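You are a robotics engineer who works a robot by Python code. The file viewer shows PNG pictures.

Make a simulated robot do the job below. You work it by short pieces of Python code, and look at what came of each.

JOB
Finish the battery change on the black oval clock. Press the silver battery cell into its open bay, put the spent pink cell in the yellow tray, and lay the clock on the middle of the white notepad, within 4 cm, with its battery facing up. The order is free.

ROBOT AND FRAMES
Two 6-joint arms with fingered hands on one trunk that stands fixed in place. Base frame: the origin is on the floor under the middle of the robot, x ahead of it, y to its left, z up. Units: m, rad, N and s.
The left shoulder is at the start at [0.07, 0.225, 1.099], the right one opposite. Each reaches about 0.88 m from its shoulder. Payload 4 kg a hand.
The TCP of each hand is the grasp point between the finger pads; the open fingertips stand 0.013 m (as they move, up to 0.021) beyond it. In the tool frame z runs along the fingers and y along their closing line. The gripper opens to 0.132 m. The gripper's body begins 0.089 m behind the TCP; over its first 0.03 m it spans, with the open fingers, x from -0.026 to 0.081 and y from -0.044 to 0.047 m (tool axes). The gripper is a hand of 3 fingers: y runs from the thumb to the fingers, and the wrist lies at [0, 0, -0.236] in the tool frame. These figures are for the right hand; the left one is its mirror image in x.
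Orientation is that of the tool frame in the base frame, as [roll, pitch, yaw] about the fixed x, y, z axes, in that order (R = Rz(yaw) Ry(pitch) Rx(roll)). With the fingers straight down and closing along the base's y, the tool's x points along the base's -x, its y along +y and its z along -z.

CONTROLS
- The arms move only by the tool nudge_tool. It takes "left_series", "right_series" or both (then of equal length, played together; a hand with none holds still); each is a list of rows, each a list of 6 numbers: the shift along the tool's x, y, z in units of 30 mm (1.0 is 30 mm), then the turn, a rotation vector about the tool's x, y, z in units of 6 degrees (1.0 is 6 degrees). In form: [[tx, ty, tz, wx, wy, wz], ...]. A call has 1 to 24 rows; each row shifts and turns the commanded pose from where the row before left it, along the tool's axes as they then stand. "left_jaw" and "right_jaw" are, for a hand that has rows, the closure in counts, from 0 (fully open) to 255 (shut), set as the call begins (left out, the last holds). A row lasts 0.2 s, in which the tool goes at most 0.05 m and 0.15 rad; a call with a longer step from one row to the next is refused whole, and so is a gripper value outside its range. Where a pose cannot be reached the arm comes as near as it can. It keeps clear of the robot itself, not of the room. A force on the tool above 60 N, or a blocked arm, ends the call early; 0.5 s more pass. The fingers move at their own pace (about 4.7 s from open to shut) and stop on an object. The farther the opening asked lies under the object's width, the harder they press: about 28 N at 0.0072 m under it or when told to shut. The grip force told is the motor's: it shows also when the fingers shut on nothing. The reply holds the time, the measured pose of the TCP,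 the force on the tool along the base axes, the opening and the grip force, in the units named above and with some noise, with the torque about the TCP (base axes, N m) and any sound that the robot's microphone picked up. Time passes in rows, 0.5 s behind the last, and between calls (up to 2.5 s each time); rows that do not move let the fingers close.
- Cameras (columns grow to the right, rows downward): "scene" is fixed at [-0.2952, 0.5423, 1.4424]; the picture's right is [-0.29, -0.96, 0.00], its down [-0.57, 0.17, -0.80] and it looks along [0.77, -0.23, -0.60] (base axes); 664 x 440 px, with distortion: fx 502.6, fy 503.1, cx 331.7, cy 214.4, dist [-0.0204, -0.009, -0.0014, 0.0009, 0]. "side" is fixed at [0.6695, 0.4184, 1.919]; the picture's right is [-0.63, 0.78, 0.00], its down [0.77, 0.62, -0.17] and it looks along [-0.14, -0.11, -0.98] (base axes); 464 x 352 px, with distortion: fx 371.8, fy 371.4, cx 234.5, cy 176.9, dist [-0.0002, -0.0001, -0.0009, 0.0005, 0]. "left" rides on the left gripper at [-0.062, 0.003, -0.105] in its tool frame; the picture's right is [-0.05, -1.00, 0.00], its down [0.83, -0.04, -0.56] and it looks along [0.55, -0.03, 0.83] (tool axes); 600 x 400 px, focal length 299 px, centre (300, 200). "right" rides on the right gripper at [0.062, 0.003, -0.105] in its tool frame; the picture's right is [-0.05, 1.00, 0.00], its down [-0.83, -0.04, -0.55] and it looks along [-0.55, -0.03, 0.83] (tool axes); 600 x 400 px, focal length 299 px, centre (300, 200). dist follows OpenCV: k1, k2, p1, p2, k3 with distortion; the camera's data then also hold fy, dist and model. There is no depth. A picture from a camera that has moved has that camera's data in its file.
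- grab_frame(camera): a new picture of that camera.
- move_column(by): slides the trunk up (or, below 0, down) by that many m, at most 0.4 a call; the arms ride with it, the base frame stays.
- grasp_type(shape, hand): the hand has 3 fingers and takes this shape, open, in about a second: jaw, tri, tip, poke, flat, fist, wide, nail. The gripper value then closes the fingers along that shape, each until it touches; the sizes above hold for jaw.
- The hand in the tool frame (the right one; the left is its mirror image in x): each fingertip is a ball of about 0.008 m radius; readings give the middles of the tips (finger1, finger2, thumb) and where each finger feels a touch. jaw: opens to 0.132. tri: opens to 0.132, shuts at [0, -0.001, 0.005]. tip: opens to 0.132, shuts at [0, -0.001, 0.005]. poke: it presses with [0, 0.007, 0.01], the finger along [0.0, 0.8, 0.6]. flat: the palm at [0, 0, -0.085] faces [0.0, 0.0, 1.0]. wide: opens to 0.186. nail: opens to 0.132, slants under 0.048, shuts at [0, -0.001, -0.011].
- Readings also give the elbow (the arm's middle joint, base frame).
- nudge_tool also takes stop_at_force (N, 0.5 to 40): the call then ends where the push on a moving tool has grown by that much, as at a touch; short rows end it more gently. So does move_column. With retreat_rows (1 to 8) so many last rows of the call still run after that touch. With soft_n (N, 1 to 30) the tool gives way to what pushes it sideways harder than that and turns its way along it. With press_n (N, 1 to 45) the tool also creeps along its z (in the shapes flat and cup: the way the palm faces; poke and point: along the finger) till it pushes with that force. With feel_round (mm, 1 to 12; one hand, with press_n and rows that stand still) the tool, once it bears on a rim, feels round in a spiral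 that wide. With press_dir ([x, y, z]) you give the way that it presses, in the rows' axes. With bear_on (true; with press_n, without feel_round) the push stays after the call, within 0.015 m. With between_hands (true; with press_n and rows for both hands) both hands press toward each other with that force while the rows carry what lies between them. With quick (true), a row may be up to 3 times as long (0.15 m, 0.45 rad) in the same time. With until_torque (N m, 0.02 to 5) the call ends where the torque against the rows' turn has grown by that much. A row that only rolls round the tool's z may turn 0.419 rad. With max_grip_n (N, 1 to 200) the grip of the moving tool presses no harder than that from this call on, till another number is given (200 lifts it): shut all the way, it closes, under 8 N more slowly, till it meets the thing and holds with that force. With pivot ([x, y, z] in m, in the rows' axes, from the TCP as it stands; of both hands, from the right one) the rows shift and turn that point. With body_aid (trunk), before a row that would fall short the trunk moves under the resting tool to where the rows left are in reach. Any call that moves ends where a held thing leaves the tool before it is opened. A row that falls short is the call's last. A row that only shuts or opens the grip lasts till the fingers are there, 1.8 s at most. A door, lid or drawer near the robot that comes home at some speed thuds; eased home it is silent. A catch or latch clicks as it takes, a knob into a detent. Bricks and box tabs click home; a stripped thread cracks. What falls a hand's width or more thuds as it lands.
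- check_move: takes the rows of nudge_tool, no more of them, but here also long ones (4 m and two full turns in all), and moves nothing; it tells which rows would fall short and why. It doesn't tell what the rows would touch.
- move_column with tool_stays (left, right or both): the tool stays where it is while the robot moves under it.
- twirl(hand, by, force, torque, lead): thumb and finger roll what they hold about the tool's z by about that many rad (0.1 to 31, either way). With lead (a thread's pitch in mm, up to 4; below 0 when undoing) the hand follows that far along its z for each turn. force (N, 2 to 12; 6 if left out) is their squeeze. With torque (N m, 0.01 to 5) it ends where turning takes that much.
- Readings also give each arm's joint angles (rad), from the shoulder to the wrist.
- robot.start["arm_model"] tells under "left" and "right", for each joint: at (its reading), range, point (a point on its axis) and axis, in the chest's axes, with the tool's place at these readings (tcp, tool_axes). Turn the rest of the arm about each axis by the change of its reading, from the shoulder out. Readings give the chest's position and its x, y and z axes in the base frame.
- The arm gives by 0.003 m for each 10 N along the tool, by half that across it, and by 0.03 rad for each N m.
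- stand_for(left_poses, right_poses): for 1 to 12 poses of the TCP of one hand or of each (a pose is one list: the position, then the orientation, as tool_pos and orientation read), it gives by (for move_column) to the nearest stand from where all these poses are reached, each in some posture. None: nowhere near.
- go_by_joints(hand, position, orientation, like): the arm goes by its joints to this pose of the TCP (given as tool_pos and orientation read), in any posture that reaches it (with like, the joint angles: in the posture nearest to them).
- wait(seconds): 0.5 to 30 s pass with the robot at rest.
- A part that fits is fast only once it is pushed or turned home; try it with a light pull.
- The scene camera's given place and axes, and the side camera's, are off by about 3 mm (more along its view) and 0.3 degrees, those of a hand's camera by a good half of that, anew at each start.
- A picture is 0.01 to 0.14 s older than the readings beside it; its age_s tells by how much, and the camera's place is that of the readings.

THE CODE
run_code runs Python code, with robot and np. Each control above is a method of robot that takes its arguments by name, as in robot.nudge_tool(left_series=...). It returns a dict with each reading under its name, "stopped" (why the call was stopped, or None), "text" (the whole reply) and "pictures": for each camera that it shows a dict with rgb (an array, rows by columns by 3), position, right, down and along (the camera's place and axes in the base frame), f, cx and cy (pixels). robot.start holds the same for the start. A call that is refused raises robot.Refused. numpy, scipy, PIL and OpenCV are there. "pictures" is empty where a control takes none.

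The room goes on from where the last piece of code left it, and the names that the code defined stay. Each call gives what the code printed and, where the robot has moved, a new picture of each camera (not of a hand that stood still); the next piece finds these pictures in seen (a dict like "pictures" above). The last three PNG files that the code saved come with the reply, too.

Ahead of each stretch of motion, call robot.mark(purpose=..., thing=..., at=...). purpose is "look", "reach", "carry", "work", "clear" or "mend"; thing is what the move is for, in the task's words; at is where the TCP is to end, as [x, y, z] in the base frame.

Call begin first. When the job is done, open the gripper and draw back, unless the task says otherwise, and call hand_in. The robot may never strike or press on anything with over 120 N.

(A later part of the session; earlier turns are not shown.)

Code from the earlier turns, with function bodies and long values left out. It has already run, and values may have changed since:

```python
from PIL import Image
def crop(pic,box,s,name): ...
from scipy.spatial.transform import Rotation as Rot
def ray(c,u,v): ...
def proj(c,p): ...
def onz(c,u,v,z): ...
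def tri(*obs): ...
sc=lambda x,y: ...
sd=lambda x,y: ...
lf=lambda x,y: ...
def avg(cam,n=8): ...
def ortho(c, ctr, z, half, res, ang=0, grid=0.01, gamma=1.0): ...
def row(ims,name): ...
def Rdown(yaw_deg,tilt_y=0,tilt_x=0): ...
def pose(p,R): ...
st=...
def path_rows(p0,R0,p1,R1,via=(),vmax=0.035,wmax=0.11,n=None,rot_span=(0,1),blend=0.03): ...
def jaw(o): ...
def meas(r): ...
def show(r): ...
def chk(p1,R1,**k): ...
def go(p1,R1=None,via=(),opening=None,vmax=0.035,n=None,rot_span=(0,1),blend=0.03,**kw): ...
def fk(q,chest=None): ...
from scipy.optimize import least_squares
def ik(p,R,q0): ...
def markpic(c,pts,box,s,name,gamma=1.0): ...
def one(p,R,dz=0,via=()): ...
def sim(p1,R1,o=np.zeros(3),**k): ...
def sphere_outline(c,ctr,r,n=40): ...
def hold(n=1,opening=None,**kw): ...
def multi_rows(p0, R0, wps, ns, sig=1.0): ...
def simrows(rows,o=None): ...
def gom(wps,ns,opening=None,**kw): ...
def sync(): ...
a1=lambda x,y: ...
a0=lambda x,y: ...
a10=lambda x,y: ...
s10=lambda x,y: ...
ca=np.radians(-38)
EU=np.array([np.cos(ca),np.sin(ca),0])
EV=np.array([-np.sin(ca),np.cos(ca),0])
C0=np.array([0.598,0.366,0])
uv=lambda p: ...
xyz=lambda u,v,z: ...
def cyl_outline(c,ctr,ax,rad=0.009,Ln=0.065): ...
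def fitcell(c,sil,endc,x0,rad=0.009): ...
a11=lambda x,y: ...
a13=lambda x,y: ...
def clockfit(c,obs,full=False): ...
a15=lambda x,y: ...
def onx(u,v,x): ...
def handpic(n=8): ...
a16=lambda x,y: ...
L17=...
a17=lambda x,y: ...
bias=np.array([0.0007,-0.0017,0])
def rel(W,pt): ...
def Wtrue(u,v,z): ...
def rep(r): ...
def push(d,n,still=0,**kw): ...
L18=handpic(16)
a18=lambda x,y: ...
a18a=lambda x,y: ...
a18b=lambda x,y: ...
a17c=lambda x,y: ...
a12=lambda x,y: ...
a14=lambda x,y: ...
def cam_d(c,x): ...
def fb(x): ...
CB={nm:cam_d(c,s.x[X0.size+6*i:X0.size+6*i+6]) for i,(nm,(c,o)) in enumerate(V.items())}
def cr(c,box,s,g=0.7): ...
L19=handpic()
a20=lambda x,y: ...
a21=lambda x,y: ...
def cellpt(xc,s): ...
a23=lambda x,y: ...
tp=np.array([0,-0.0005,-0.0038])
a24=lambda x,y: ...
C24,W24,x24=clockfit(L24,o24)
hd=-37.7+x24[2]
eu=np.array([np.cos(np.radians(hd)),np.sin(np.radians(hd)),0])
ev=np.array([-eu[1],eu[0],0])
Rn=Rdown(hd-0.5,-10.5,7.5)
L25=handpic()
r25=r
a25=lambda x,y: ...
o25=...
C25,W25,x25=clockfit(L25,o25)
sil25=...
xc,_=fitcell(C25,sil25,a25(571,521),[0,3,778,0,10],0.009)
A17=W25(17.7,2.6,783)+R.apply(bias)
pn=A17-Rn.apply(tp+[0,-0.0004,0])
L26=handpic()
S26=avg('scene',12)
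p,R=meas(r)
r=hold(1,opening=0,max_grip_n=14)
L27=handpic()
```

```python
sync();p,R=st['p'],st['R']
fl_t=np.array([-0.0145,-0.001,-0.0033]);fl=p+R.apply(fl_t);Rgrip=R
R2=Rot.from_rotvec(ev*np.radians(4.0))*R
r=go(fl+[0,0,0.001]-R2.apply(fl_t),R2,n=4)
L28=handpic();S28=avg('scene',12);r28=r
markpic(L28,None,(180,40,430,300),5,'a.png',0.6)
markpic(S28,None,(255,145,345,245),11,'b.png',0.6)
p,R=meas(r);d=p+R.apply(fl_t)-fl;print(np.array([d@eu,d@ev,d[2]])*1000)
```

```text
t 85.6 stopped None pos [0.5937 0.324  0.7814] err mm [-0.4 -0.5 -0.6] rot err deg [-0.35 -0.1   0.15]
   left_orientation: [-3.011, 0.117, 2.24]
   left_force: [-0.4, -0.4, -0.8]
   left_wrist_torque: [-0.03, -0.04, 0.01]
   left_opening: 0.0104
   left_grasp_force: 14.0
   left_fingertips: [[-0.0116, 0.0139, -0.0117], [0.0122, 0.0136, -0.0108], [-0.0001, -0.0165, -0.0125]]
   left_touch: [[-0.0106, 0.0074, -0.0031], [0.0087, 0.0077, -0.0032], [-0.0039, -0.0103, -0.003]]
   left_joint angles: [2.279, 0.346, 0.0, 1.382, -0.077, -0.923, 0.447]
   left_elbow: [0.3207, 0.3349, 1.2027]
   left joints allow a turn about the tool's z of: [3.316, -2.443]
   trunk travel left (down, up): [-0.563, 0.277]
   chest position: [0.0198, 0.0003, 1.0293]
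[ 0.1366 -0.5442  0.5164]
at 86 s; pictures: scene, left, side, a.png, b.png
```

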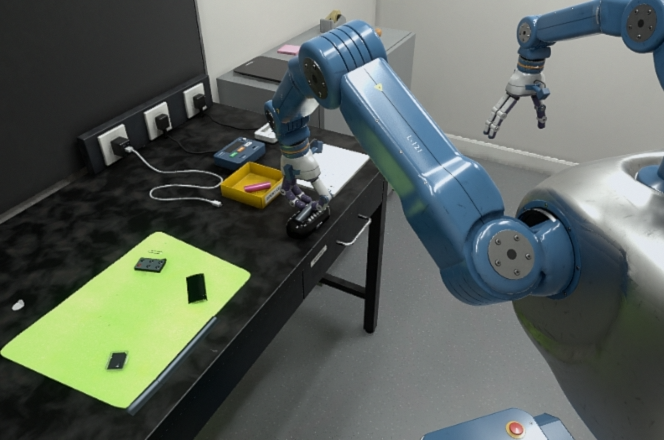

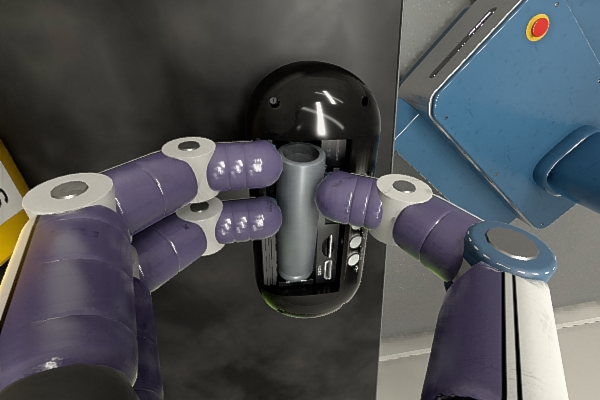

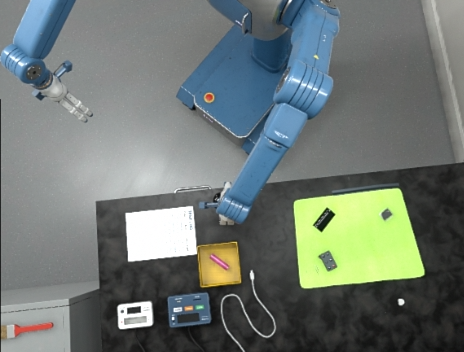

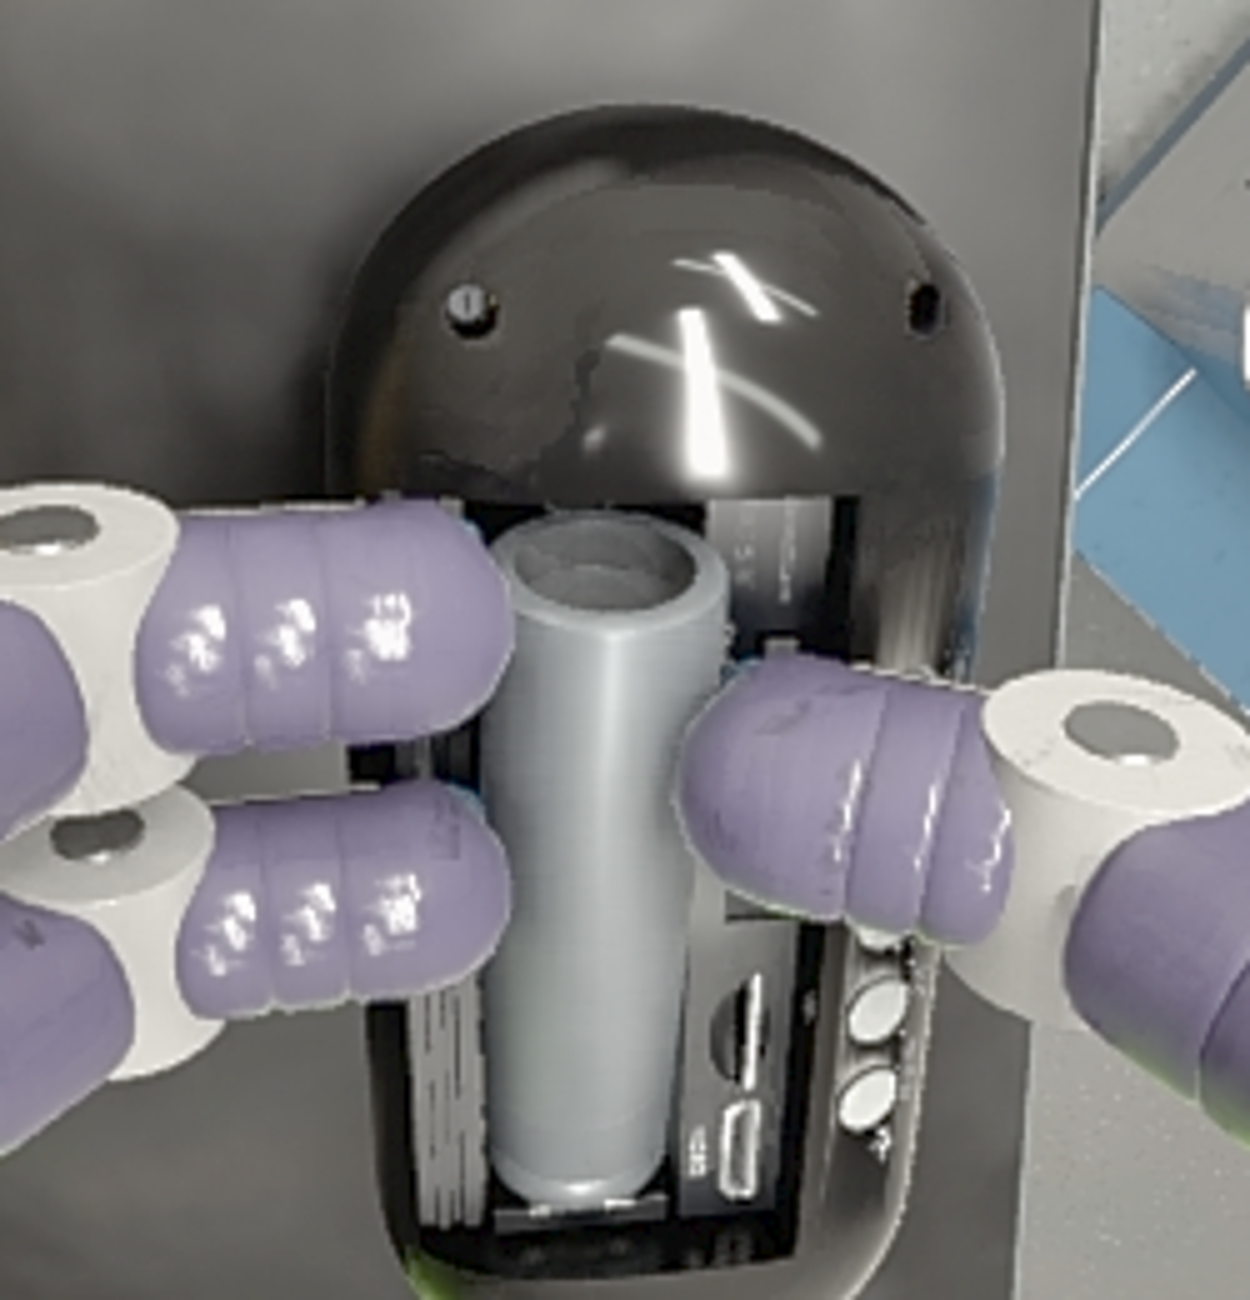

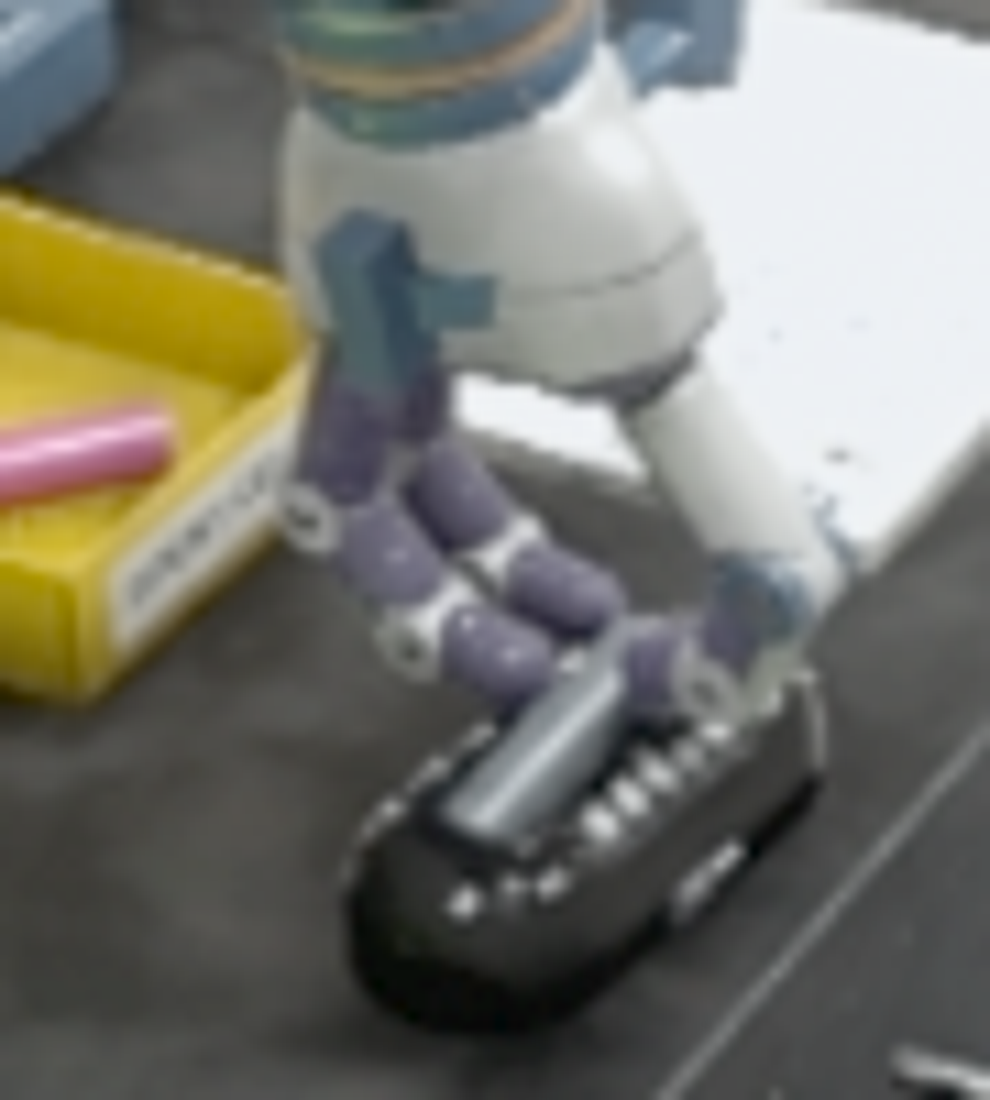

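```python
a27=lambda x,y:(L27,180+x/5-.5,40+y/5-.5);a28=lambda x,y:(L28,180+x/5-.5,40+y/5-.5)
o27={'b4':a27(880,1025),'b5':a27(872,1117),'usb2':a27(742,1171),'scrL':a27(469,309),'scrR':a27(919,310),'corner':a27(797,1279),'ledgeEnd':a27(676,1242),'outL':a27(417,1248),'wallL':a27(495,1231),'wallR':a27(669,1221)}
o28={'b4':a28(877,1011),'b5':a28(868,1099),'usb2':a28(740,1149),'scrL':a28(471,310),'scrR':a28(924,309),'corner':a28(793,1256),'ledgeEnd':a28(674,1217),'outL':a28(420,1226),'wallL':a28(497,1209),'wallR':a28(667,1196)}
for c,o,sl,ec in ((L27,o27,[a27(*q) for q in [(481,750),(484,1000),(487,1160),(510,1205),(575,1226),(640,1208),(672,1165),(688,950),(724,580),(603,515)]],a27(604,566)),(L28,o28,[a28(*q) for q in [(482,750),(485,1000),(489,1145),(512,1188),(575,1208),(638,1191),(670,1145),(688,950),(728,580),(605,511)]],a28(607,567))):
    clockfit(c,o,True)
    Cc,Wc,xx=clockfit(c,o);print(fitcell(Cc,sl,ec,[0,3,778,0,10],0.009))
markpic(L27,None,(255,240,365,330),7,'a.png',0.6);markpic(L28,None,(255,240,365,330),7,'b.png',0.6)
row([Image.open('a.png'),Image.open('b.png')],'a.png')
row([cr(S26,(280,195,340,245),12,0.5),cr(S28,(280,195,340,245),12,0.5)],'b.png')
```

```text
clock du,dv,yaw,dz,roll,pitch [  3.21 -33.77 -13.27  -0.03  -0.63   0.46] res 0.92
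clock du,dv,yaw,dz,roll,pitch [  3.37 -33.63 -13.23   0.25] res 1.17
(array([  0.85,   2.93, 779.08,   0.47,  12.35,  63.91]), np.float64(0.6))
clock du,dv,yaw,dz,roll,pitch [  2.8  -34.48 -12.89   1.15   0.04   1.3 ] res 0.96
clock du,dv,yaw,dz,roll,pitch [  3.37 -34.38 -12.66   2.11] res 1.12
(array([  0.99,   2.9 , 779.27,   0.21,  11.41,  63.97]), np.float64(0.42))
at 86 s; pictures: a.png, b.png
```

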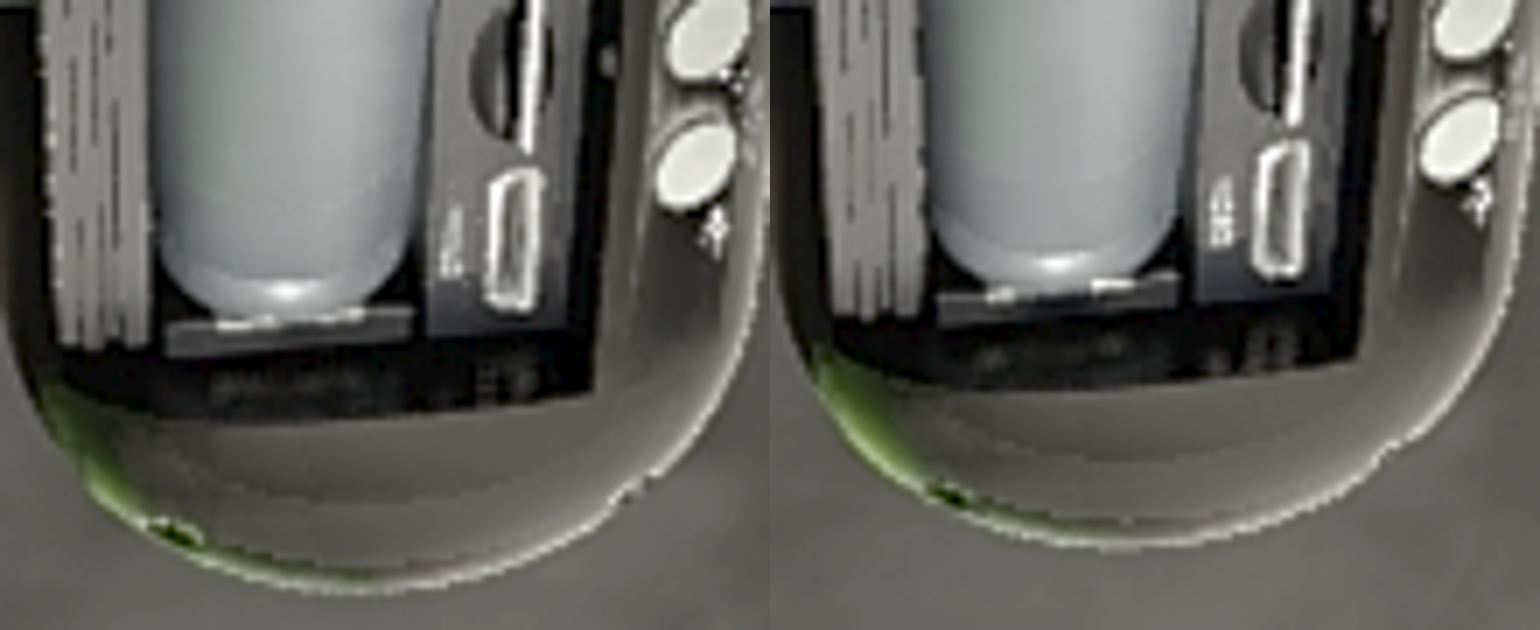

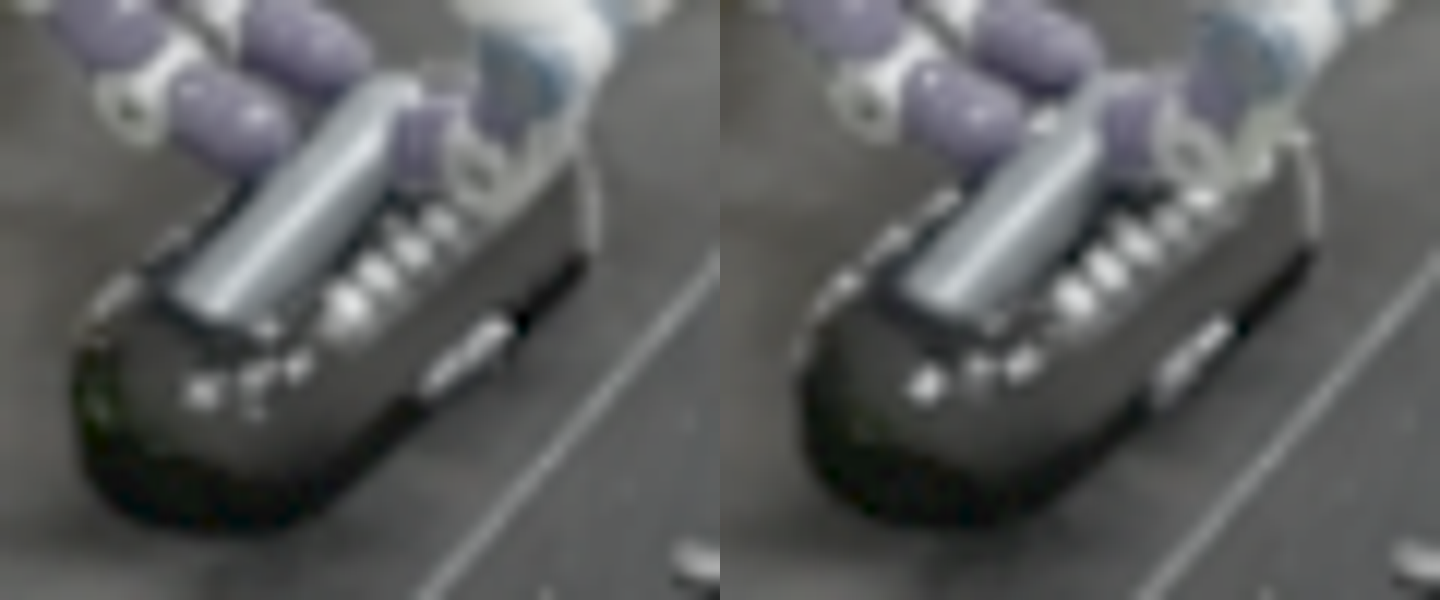

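```python
from scipy.ndimage import map_coordinates, gaussian_filter
def gray(c,s=0.7): return gaussian_filter((c['rgb'].mean(2)/255.)**0.6,s)
def samp(c,g,P3):
    q=proj(c,P3);return map_coordinates(g,[q[:,1],q[:,0]],order=1,mode='nearest')
def patch(u0,u1,v0,v1,z,d=0.4):
    U,Vv=np.meshgrid(np.arange(u0,u1,d),np.arange(v0,v1,d));return C0+np.outer(U.ravel(),EU)/1000+np.outer(Vv.ravel(),EV)/1000+[0,0,z/1000]
patches=[patch(3,26,-14.5,-7,778.0),patch(-35,-8,-14.5,-7,778.0),patch(-25,25,-27,-18,784.1)]
nz=lambda a:(a-a.mean())/a.std()
def align(cref,c):
    g0,g1=gray(cref),gray(c);ref=[nz(samp(cref,g0,P_)) for P_ in patches]
    def f(x): 
        c2=cam_d(c,x);return np.r_[np.concatenate([nz(samp(c2,g1,P_))-a for P_,a in zip(patches,ref)]),x[3:5]*15]
    s=least_squares(f,np.zeros(6),jac=lambda x:np.stack([(f(x+d*0.03)-f(x-d*0.03))/0.06 for d in np.eye(6)],1))
    print('cam adj',s.x.round(2),'rms',np.sqrt((s.fun**2).mean()).round(3));return cam_d(c,s.x)
ref=CB['17']
def chain(c):  # camera c in the clock frame, by way of L17
    B0=np.array([L17['right'],L17['down'],L17['along']]).T;B1=np.array([ref['right'],ref['down'],ref['along']]).T;T=B1@np.linalg.inv(B0)
    c2=dict(c);c2['position']=ref['position']+T@(c['position']-L17['position'])
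    for k in ('right','down','along'):c2[k]=T@c[k]
    return c2
th_=np.radians(12.3);ax=EU*np.cos(th_)+np.array([0,0,np.sin(th_)]);upv=np.cross(ax,EV);upv*=np.sign(upv[2])
A_,B_=np.meshgrid(np.arange(-8,8.1,0.3),np.arange(-8,8.1,0.3));m=(A_**2+B_**2<64)
face=xyz(32.5,2.4,785.7)+(np.outer(A_[m],EV)+np.outer(B_[m],upv))/1000
ims=[]
for nm,c in (('17',L17),('18',L18),('19',L19)):
    c2=align(ref,chain(c));g=gray(c2);a=nz(samp(ref,gray(ref),face))
    f=lambda x:nz(samp(c2,g,face+(EU*x[0]+np.array([0,0,x[1]]))/1000))-a
    s=least_squares(f,np.zeros(2),jac=lambda x:np.stack([(f(x+d*0.05)-f(x-d*0.05))/0.1 for d in np.eye(2)],1));print(nm,'flat end du,dz',s.x.round(2),np.sqrt((s.fun**2).mean()).round(2))
    ims.append(ortho(c2,(0.598,0.366),0.7785,0.045,0.0001,ang=ca,gamma=0.55).crop((0,220,900,720)))
o=Image.new('RGB',(900,1500))
for i,im in enumerate(ims):o.paste(im,(0,500*i))
o.save('a.png')
```

```text
cam adj [0. 0. 0. 0. 0. 0.] rms 0.0
17 flat end du,dz [0. 0.] 0.0
cam adj [ 0.33 -0.03  0.29 -0.01 -0.01  0.07] rms 0.254
18 flat end du,dz [-0.1   0.12] 0.22
cam adj [-1.05  0.04  0.55  0.01  0.01  0.16] rms 0.197
19 flat end du,dz [-0.24 -0.23] 0.31
at 86 s; pictures: a.png
```

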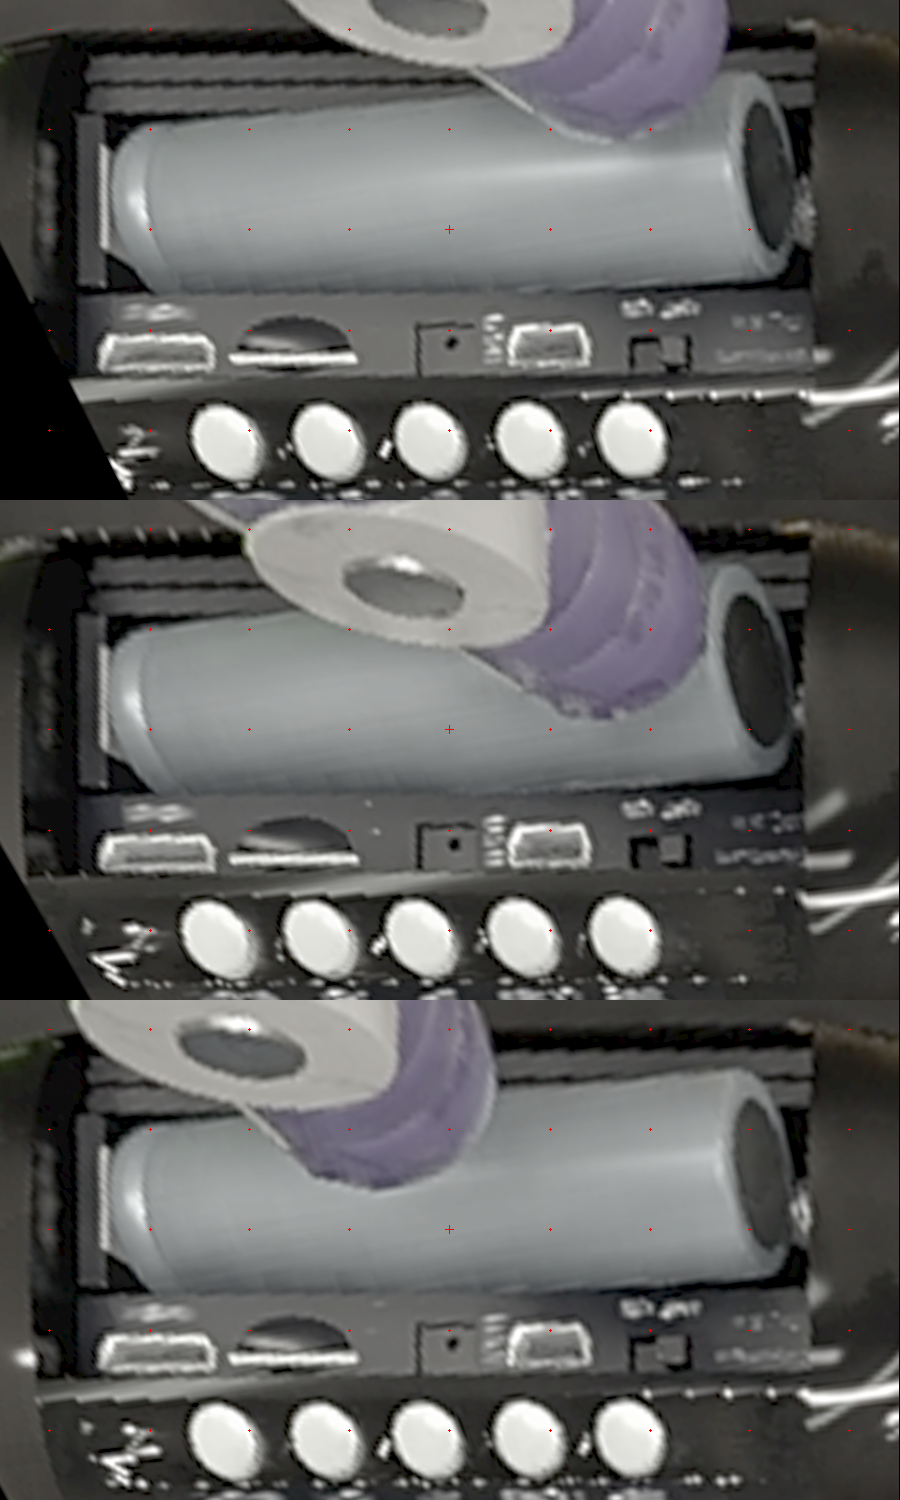

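```python
sync();p,R=st['p'],st['R']
th_t=np.array([0,-0.001,-0.003]);pt=p+R.apply(th_t)
R2=Rot.from_rotvec(ev*np.radians(-3.0))*R
r=go(pt+[0,0,0.003]-R2.apply(th_t),R2,n=4)
L29=handpic();S29=avg('scene',12);r29=r
markpic(L29,None,(180,40,430,300),5,'a.png',0.6)
row([cr(S26,(280,195,340,245),12,0.5),cr(S29,(280,195,340,245),12,0.5)],'b.png')
p,R=meas(r);d=p+R.apply(fl_t)-fl;print(np.array([d@eu,d@ev,d[2]])*1000)
```

```text
t 86.5 stopped None pos [0.5945 0.3248 0.7851] err mm [0.7 0.9 0.7] rot err deg [ 0.57 -0.04 -0.34]
   left_orientation: [-3.018, 0.162, 2.233]
   left_force: [-0.3, -0.5, -1.0]
   left_wrist_torque: [-0.03, -0.01, -0.02]
   left_opening: 0.0103
   left_grasp_force: 14.3
   left_fingertips: [[-0.0116, 0.0139, -0.0117], [0.0122, 0.0136, -0.0108], [-0.0001, -0.0165, -0.0125]]
   left_touch: [[-0.0118, 0.0074, -0.0036], [0.0082, 0.0086, -0.003], [-0.0033, -0.0103, -0.0031]]
   left_joint angles: [2.3, 0.375, 0.0, 1.41, -0.059, -0.895, 0.407]
   left_elbow: [0.3114, 0.3422, 1.2061]
   left joints allow a turn about the tool's z of: [3.316, -2.618]
   trunk travel left (down, up): [-0.563, 0.277]
   chest position: [0.0196, 0.0004, 1.0293]
[-0.236   0.4612  4.8373]
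at 87 s; pictures: scene, left, side, a.png, b.png
```

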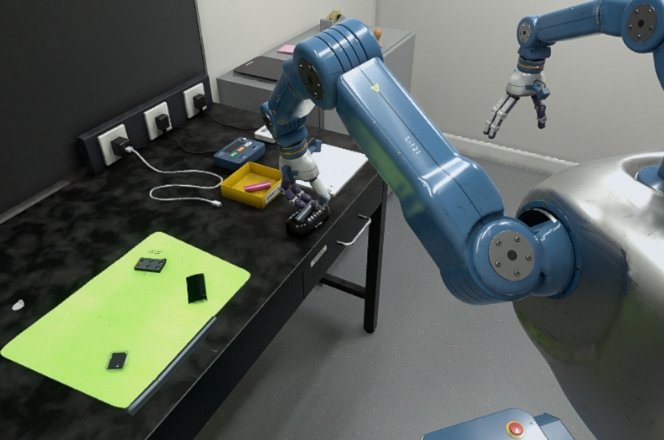

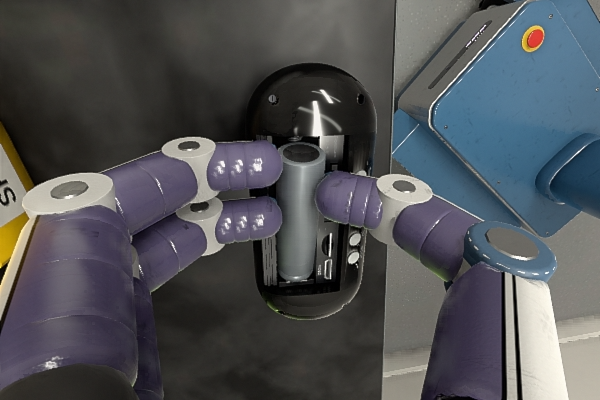

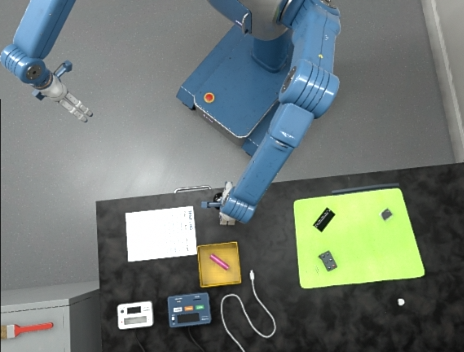

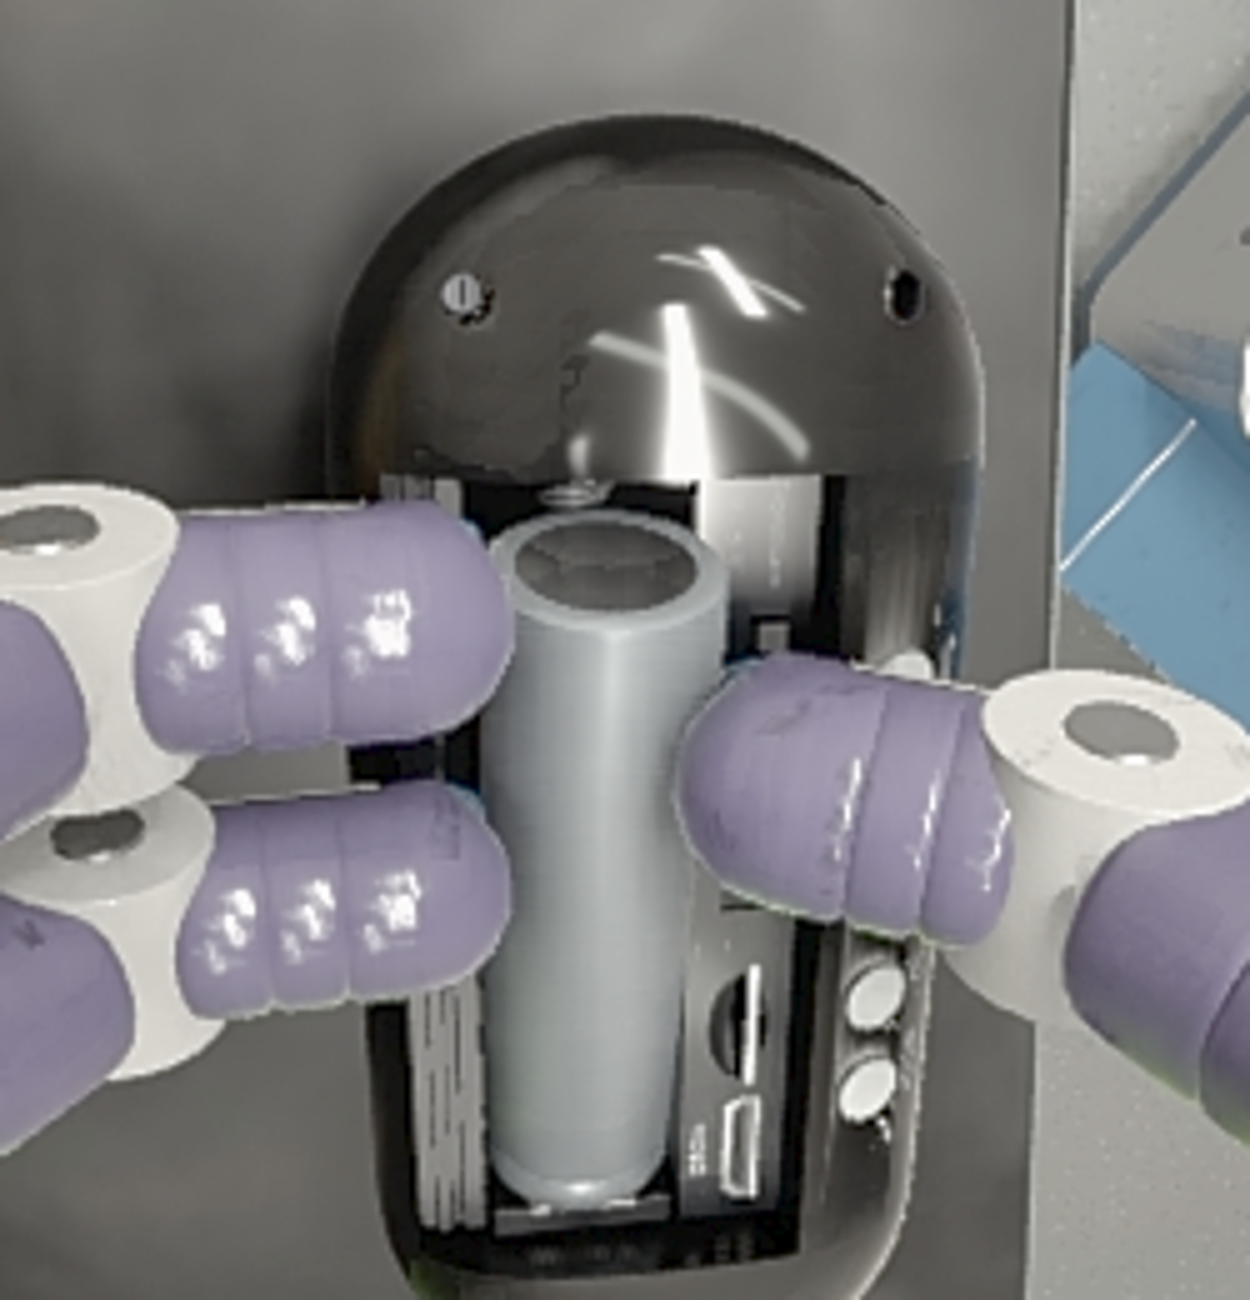

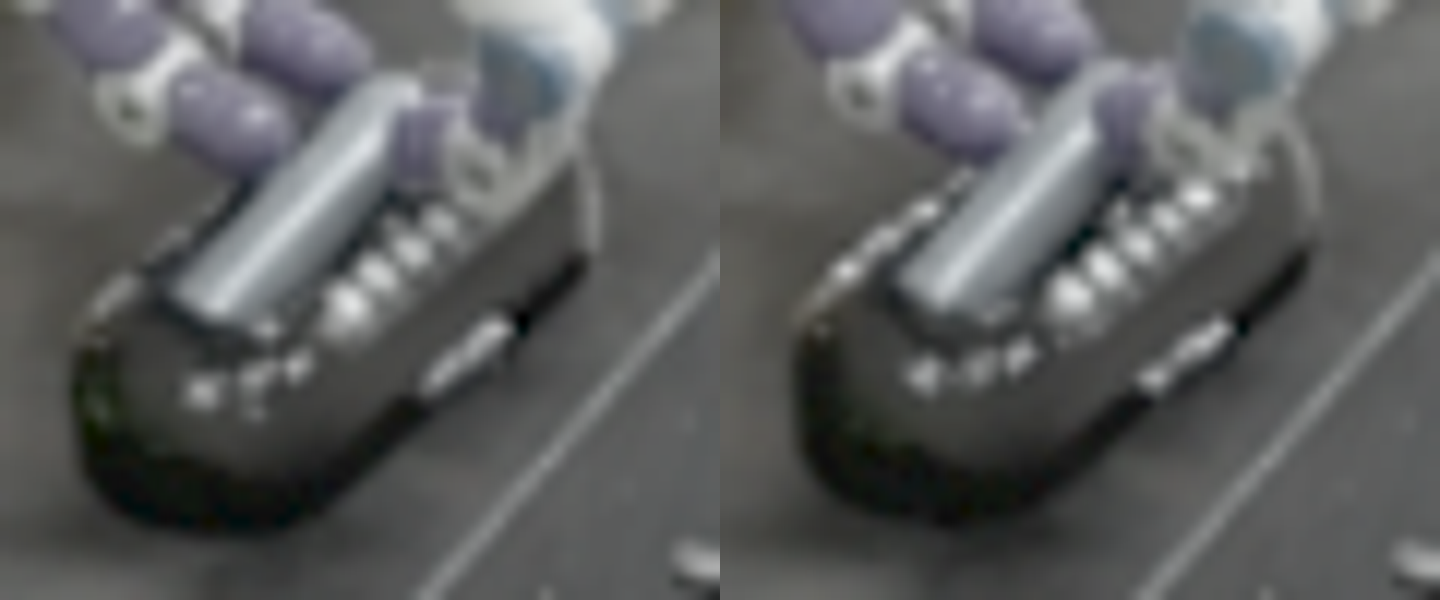

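```python
a29=lambda x,y:(L29,180+x/5-.5,40+y/5-.5)
o29={'b4':a29(876,997),'b5':a29(868,1088),'usb2':a29(740,1147),'scrL':a29(467,297),'scrR':a29(905,294),'corner':a29(798,1254),'ledgeEnd':a29(675,1218),'outL':a29(422,1229),'wallL':a29(497,1212),'wallR':a29(669,1196)}
sl29=[a29(*q) for q in [(482,750),(485,1000),(489,1145),(512,1188),(575,1208),(638,1191),(670,1145),(688,950),(728,580),(605,511)]]
for full in (False,True):
    Cc,Wc,xx=clockfit(L29,o29,full);xc,_=fitcell(Cc,sl29,a29(607,567),[0,3,778,0,10],0.009);print(xc,cellpt(xc,-32).round(1),cellpt(xc,32).round(1))
print('world',fitcell(dict(L29),sl29,a29(607,567),[3,-30,778,-13,10],0.009),fitcell(L27,[a27(*q) for q in [(481,750),(484,1000),(487,1160),(510,1205),(575,1226),(640,1208),(672,1165),(688,950),(724,580),(603,515)]],a27(604,566),[3,-30,778,-13,10],0.009))
row([cr(L27,(265,250,330,305),12,0.6),cr(L29,(265,250,330,305),12,0.6)],'a.png')
```

```text
clock du,dv,yaw,dz,roll,pitch [  3.98 -33.2  -12.72   3.78] res 1.43
[  0.55   2.84 780.52  -0.16  14.12  63.98] [-30.5   2.9 772.9] [ 31.6   2.8 788.2]
clock du,dv,yaw,dz,roll,pitch [  3.36 -33.13 -13.1    2.58   1.16   1.74] res 0.63
[  0.67   3.14 781.56   0.48  16.09  63.99] [-30.1   2.9 772.9] [ 31.5   3.4 790.2]
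world (array([  6.05, -30.43, 784.29, -13.11,  14.48,  63.98]), np.float64(0.42)) (array([  5.82, -30.85, 779.34, -12.97,  12.67,  63.91]), np.float64(0.6))
at 87 s; pictures: a.png
```

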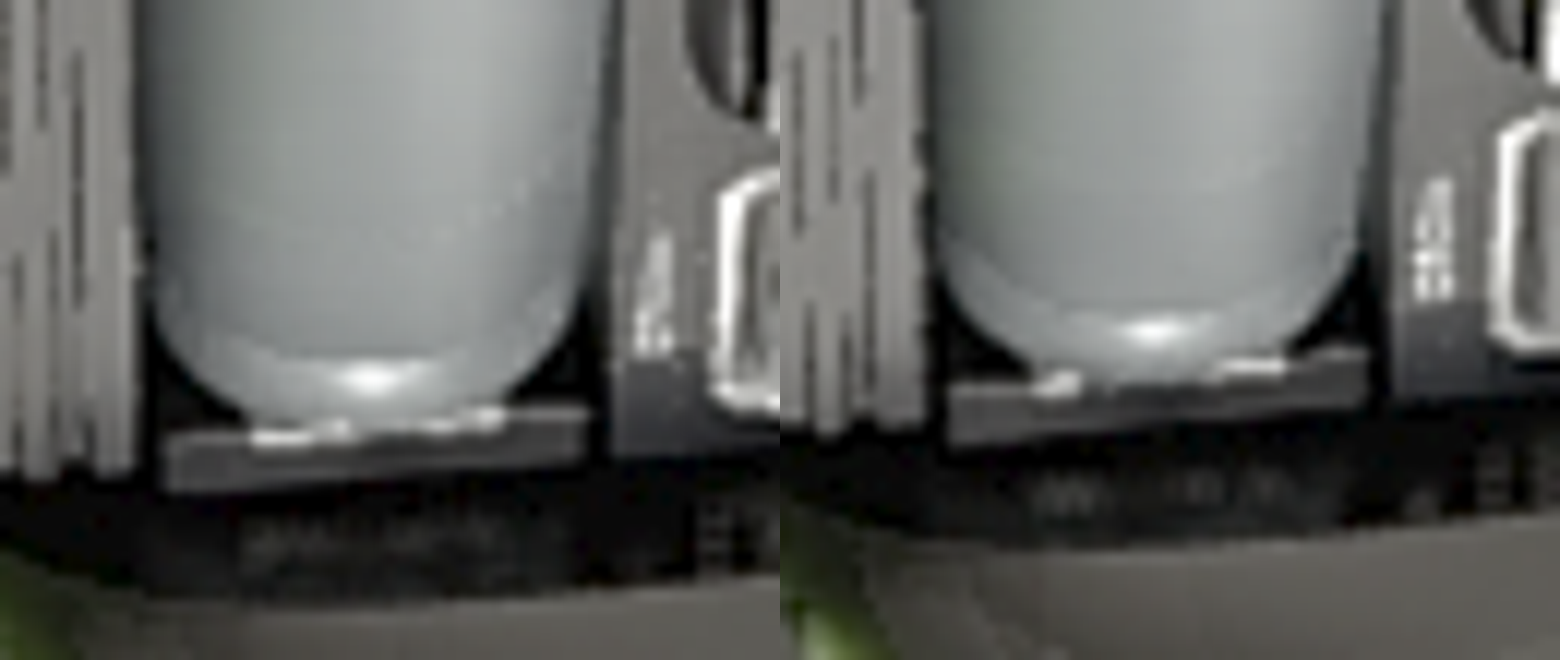

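```python
sync();p,R=st['p'],st['R']
xw,_=fitcell(L29,sl29,a29(607,567),[3,-30,778,-13,10],0.009)
pl_t=R.inv().apply(xyz(*cellpt(xw,-33))-p)+bias;fl_t=R.inv().apply(xyz(*cellpt(xw,32))-p)+bias;print(pl_t,fl_t)
def pivot_rows(pt_t,deg,shift,n,axis=None):
    p,R=st['p'],st['R'];c=p+R.apply(pt_t);axis=ev if axis is None else axis
    w=np.minimum(1,np.minimum(np.arange(n)+.7,np.arange(n)[::-1]+.7)/2.0);u=np.r_[0,np.cumsum(w)]/w.sum()
    Rs=[Rot.from_rotvec(axis*np.radians(deg)*x)*R for x in u];ps=[c+np.array(shift)*x-Q.apply(pt_t) for x,Q in zip(u,Rs)]
    return [[float(x) for x in np.r_[Rs[i].inv().apply(ps[i+1]-ps[i])/0.03,(Rs[i].inv()*Rs[i+1]).as_rotvec()/np.radians(6)]] for i in range(n)],ps[-1],Rs[-1]
def piv(pt_t,deg,shift,n,axis=None,**kw):
    rows,p1,R1=pivot_rows(pt_t,deg,shift,n,axis)
    t=robot.check_move(left_series=rows)['text']
    assert 'every row' in t,t
    r=robot.nudge_tool(left_series=rows,**kw);st['p'],st['R'],st['last']=p1,R1,r;show(r);sync();return r
pl0=p+R.apply(pl_t)
r=piv(pl_t,-24,[0,0,-0.0025],10,max_grip_n=20)
L30=handpic();S30=avg('scene',12);r30=r
markpic(L30,None,(180,60,430,340),5,'a.png',0.6)
row([cr(S26,(270,175,340,245),11,0.5),cr(S30,(270,175,340,245),11,0.5)],'b.png')
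p,R=meas(r);d=p+R.apply(pl_t)-pl0;print(np.array([d@eu,d@ev,d[2]])*1000)
```

```text
[ 0.0506 -0.0022  0.0007] [-0.0142 -0.0016 -0.0045]
t 88.8 stopped None pos [0.5902 0.3301 0.8021] err mm [ 0.6 -0.8 -0. ] rot err deg [-0.28  0.07  0.09]
   left_orientation: [-3.019, 0.584, 2.235]
   left_force: [-0.7, 0.2, -1.0]
   left_wrist_torque: [0.0, 0.03, 0.01]
   left_opening: 0.0091
   left_grasp_force: 20.0
   left_fingertips: [[-0.0118, 0.0133, -0.0099], [0.0122, 0.0136, -0.0108], [-0.0008, -0.0149, -0.0106]]
   left_touch: [[-0.0109, 0.0078, -0.0033], [0.008, 0.0084, -0.0031], [-0.0026, -0.0096, -0.0017]]
   left_joint angles: [2.417, 0.682, 0.0, 1.555, 0.162, -0.757, 0.014]
   left_elbow: [0.2598, 0.4318, 1.1982]
   left joints allow a turn about the tool's z of: [2.967, -2.967]
   trunk travel left (down, up): [-0.563, 0.277]
   chest position: [0.0195, 0.0003, 1.0294]
[ 1.0785 -0.2285 -2.66  ]
at 89 s; pictures: scene, left, side, a.png, b.png
```

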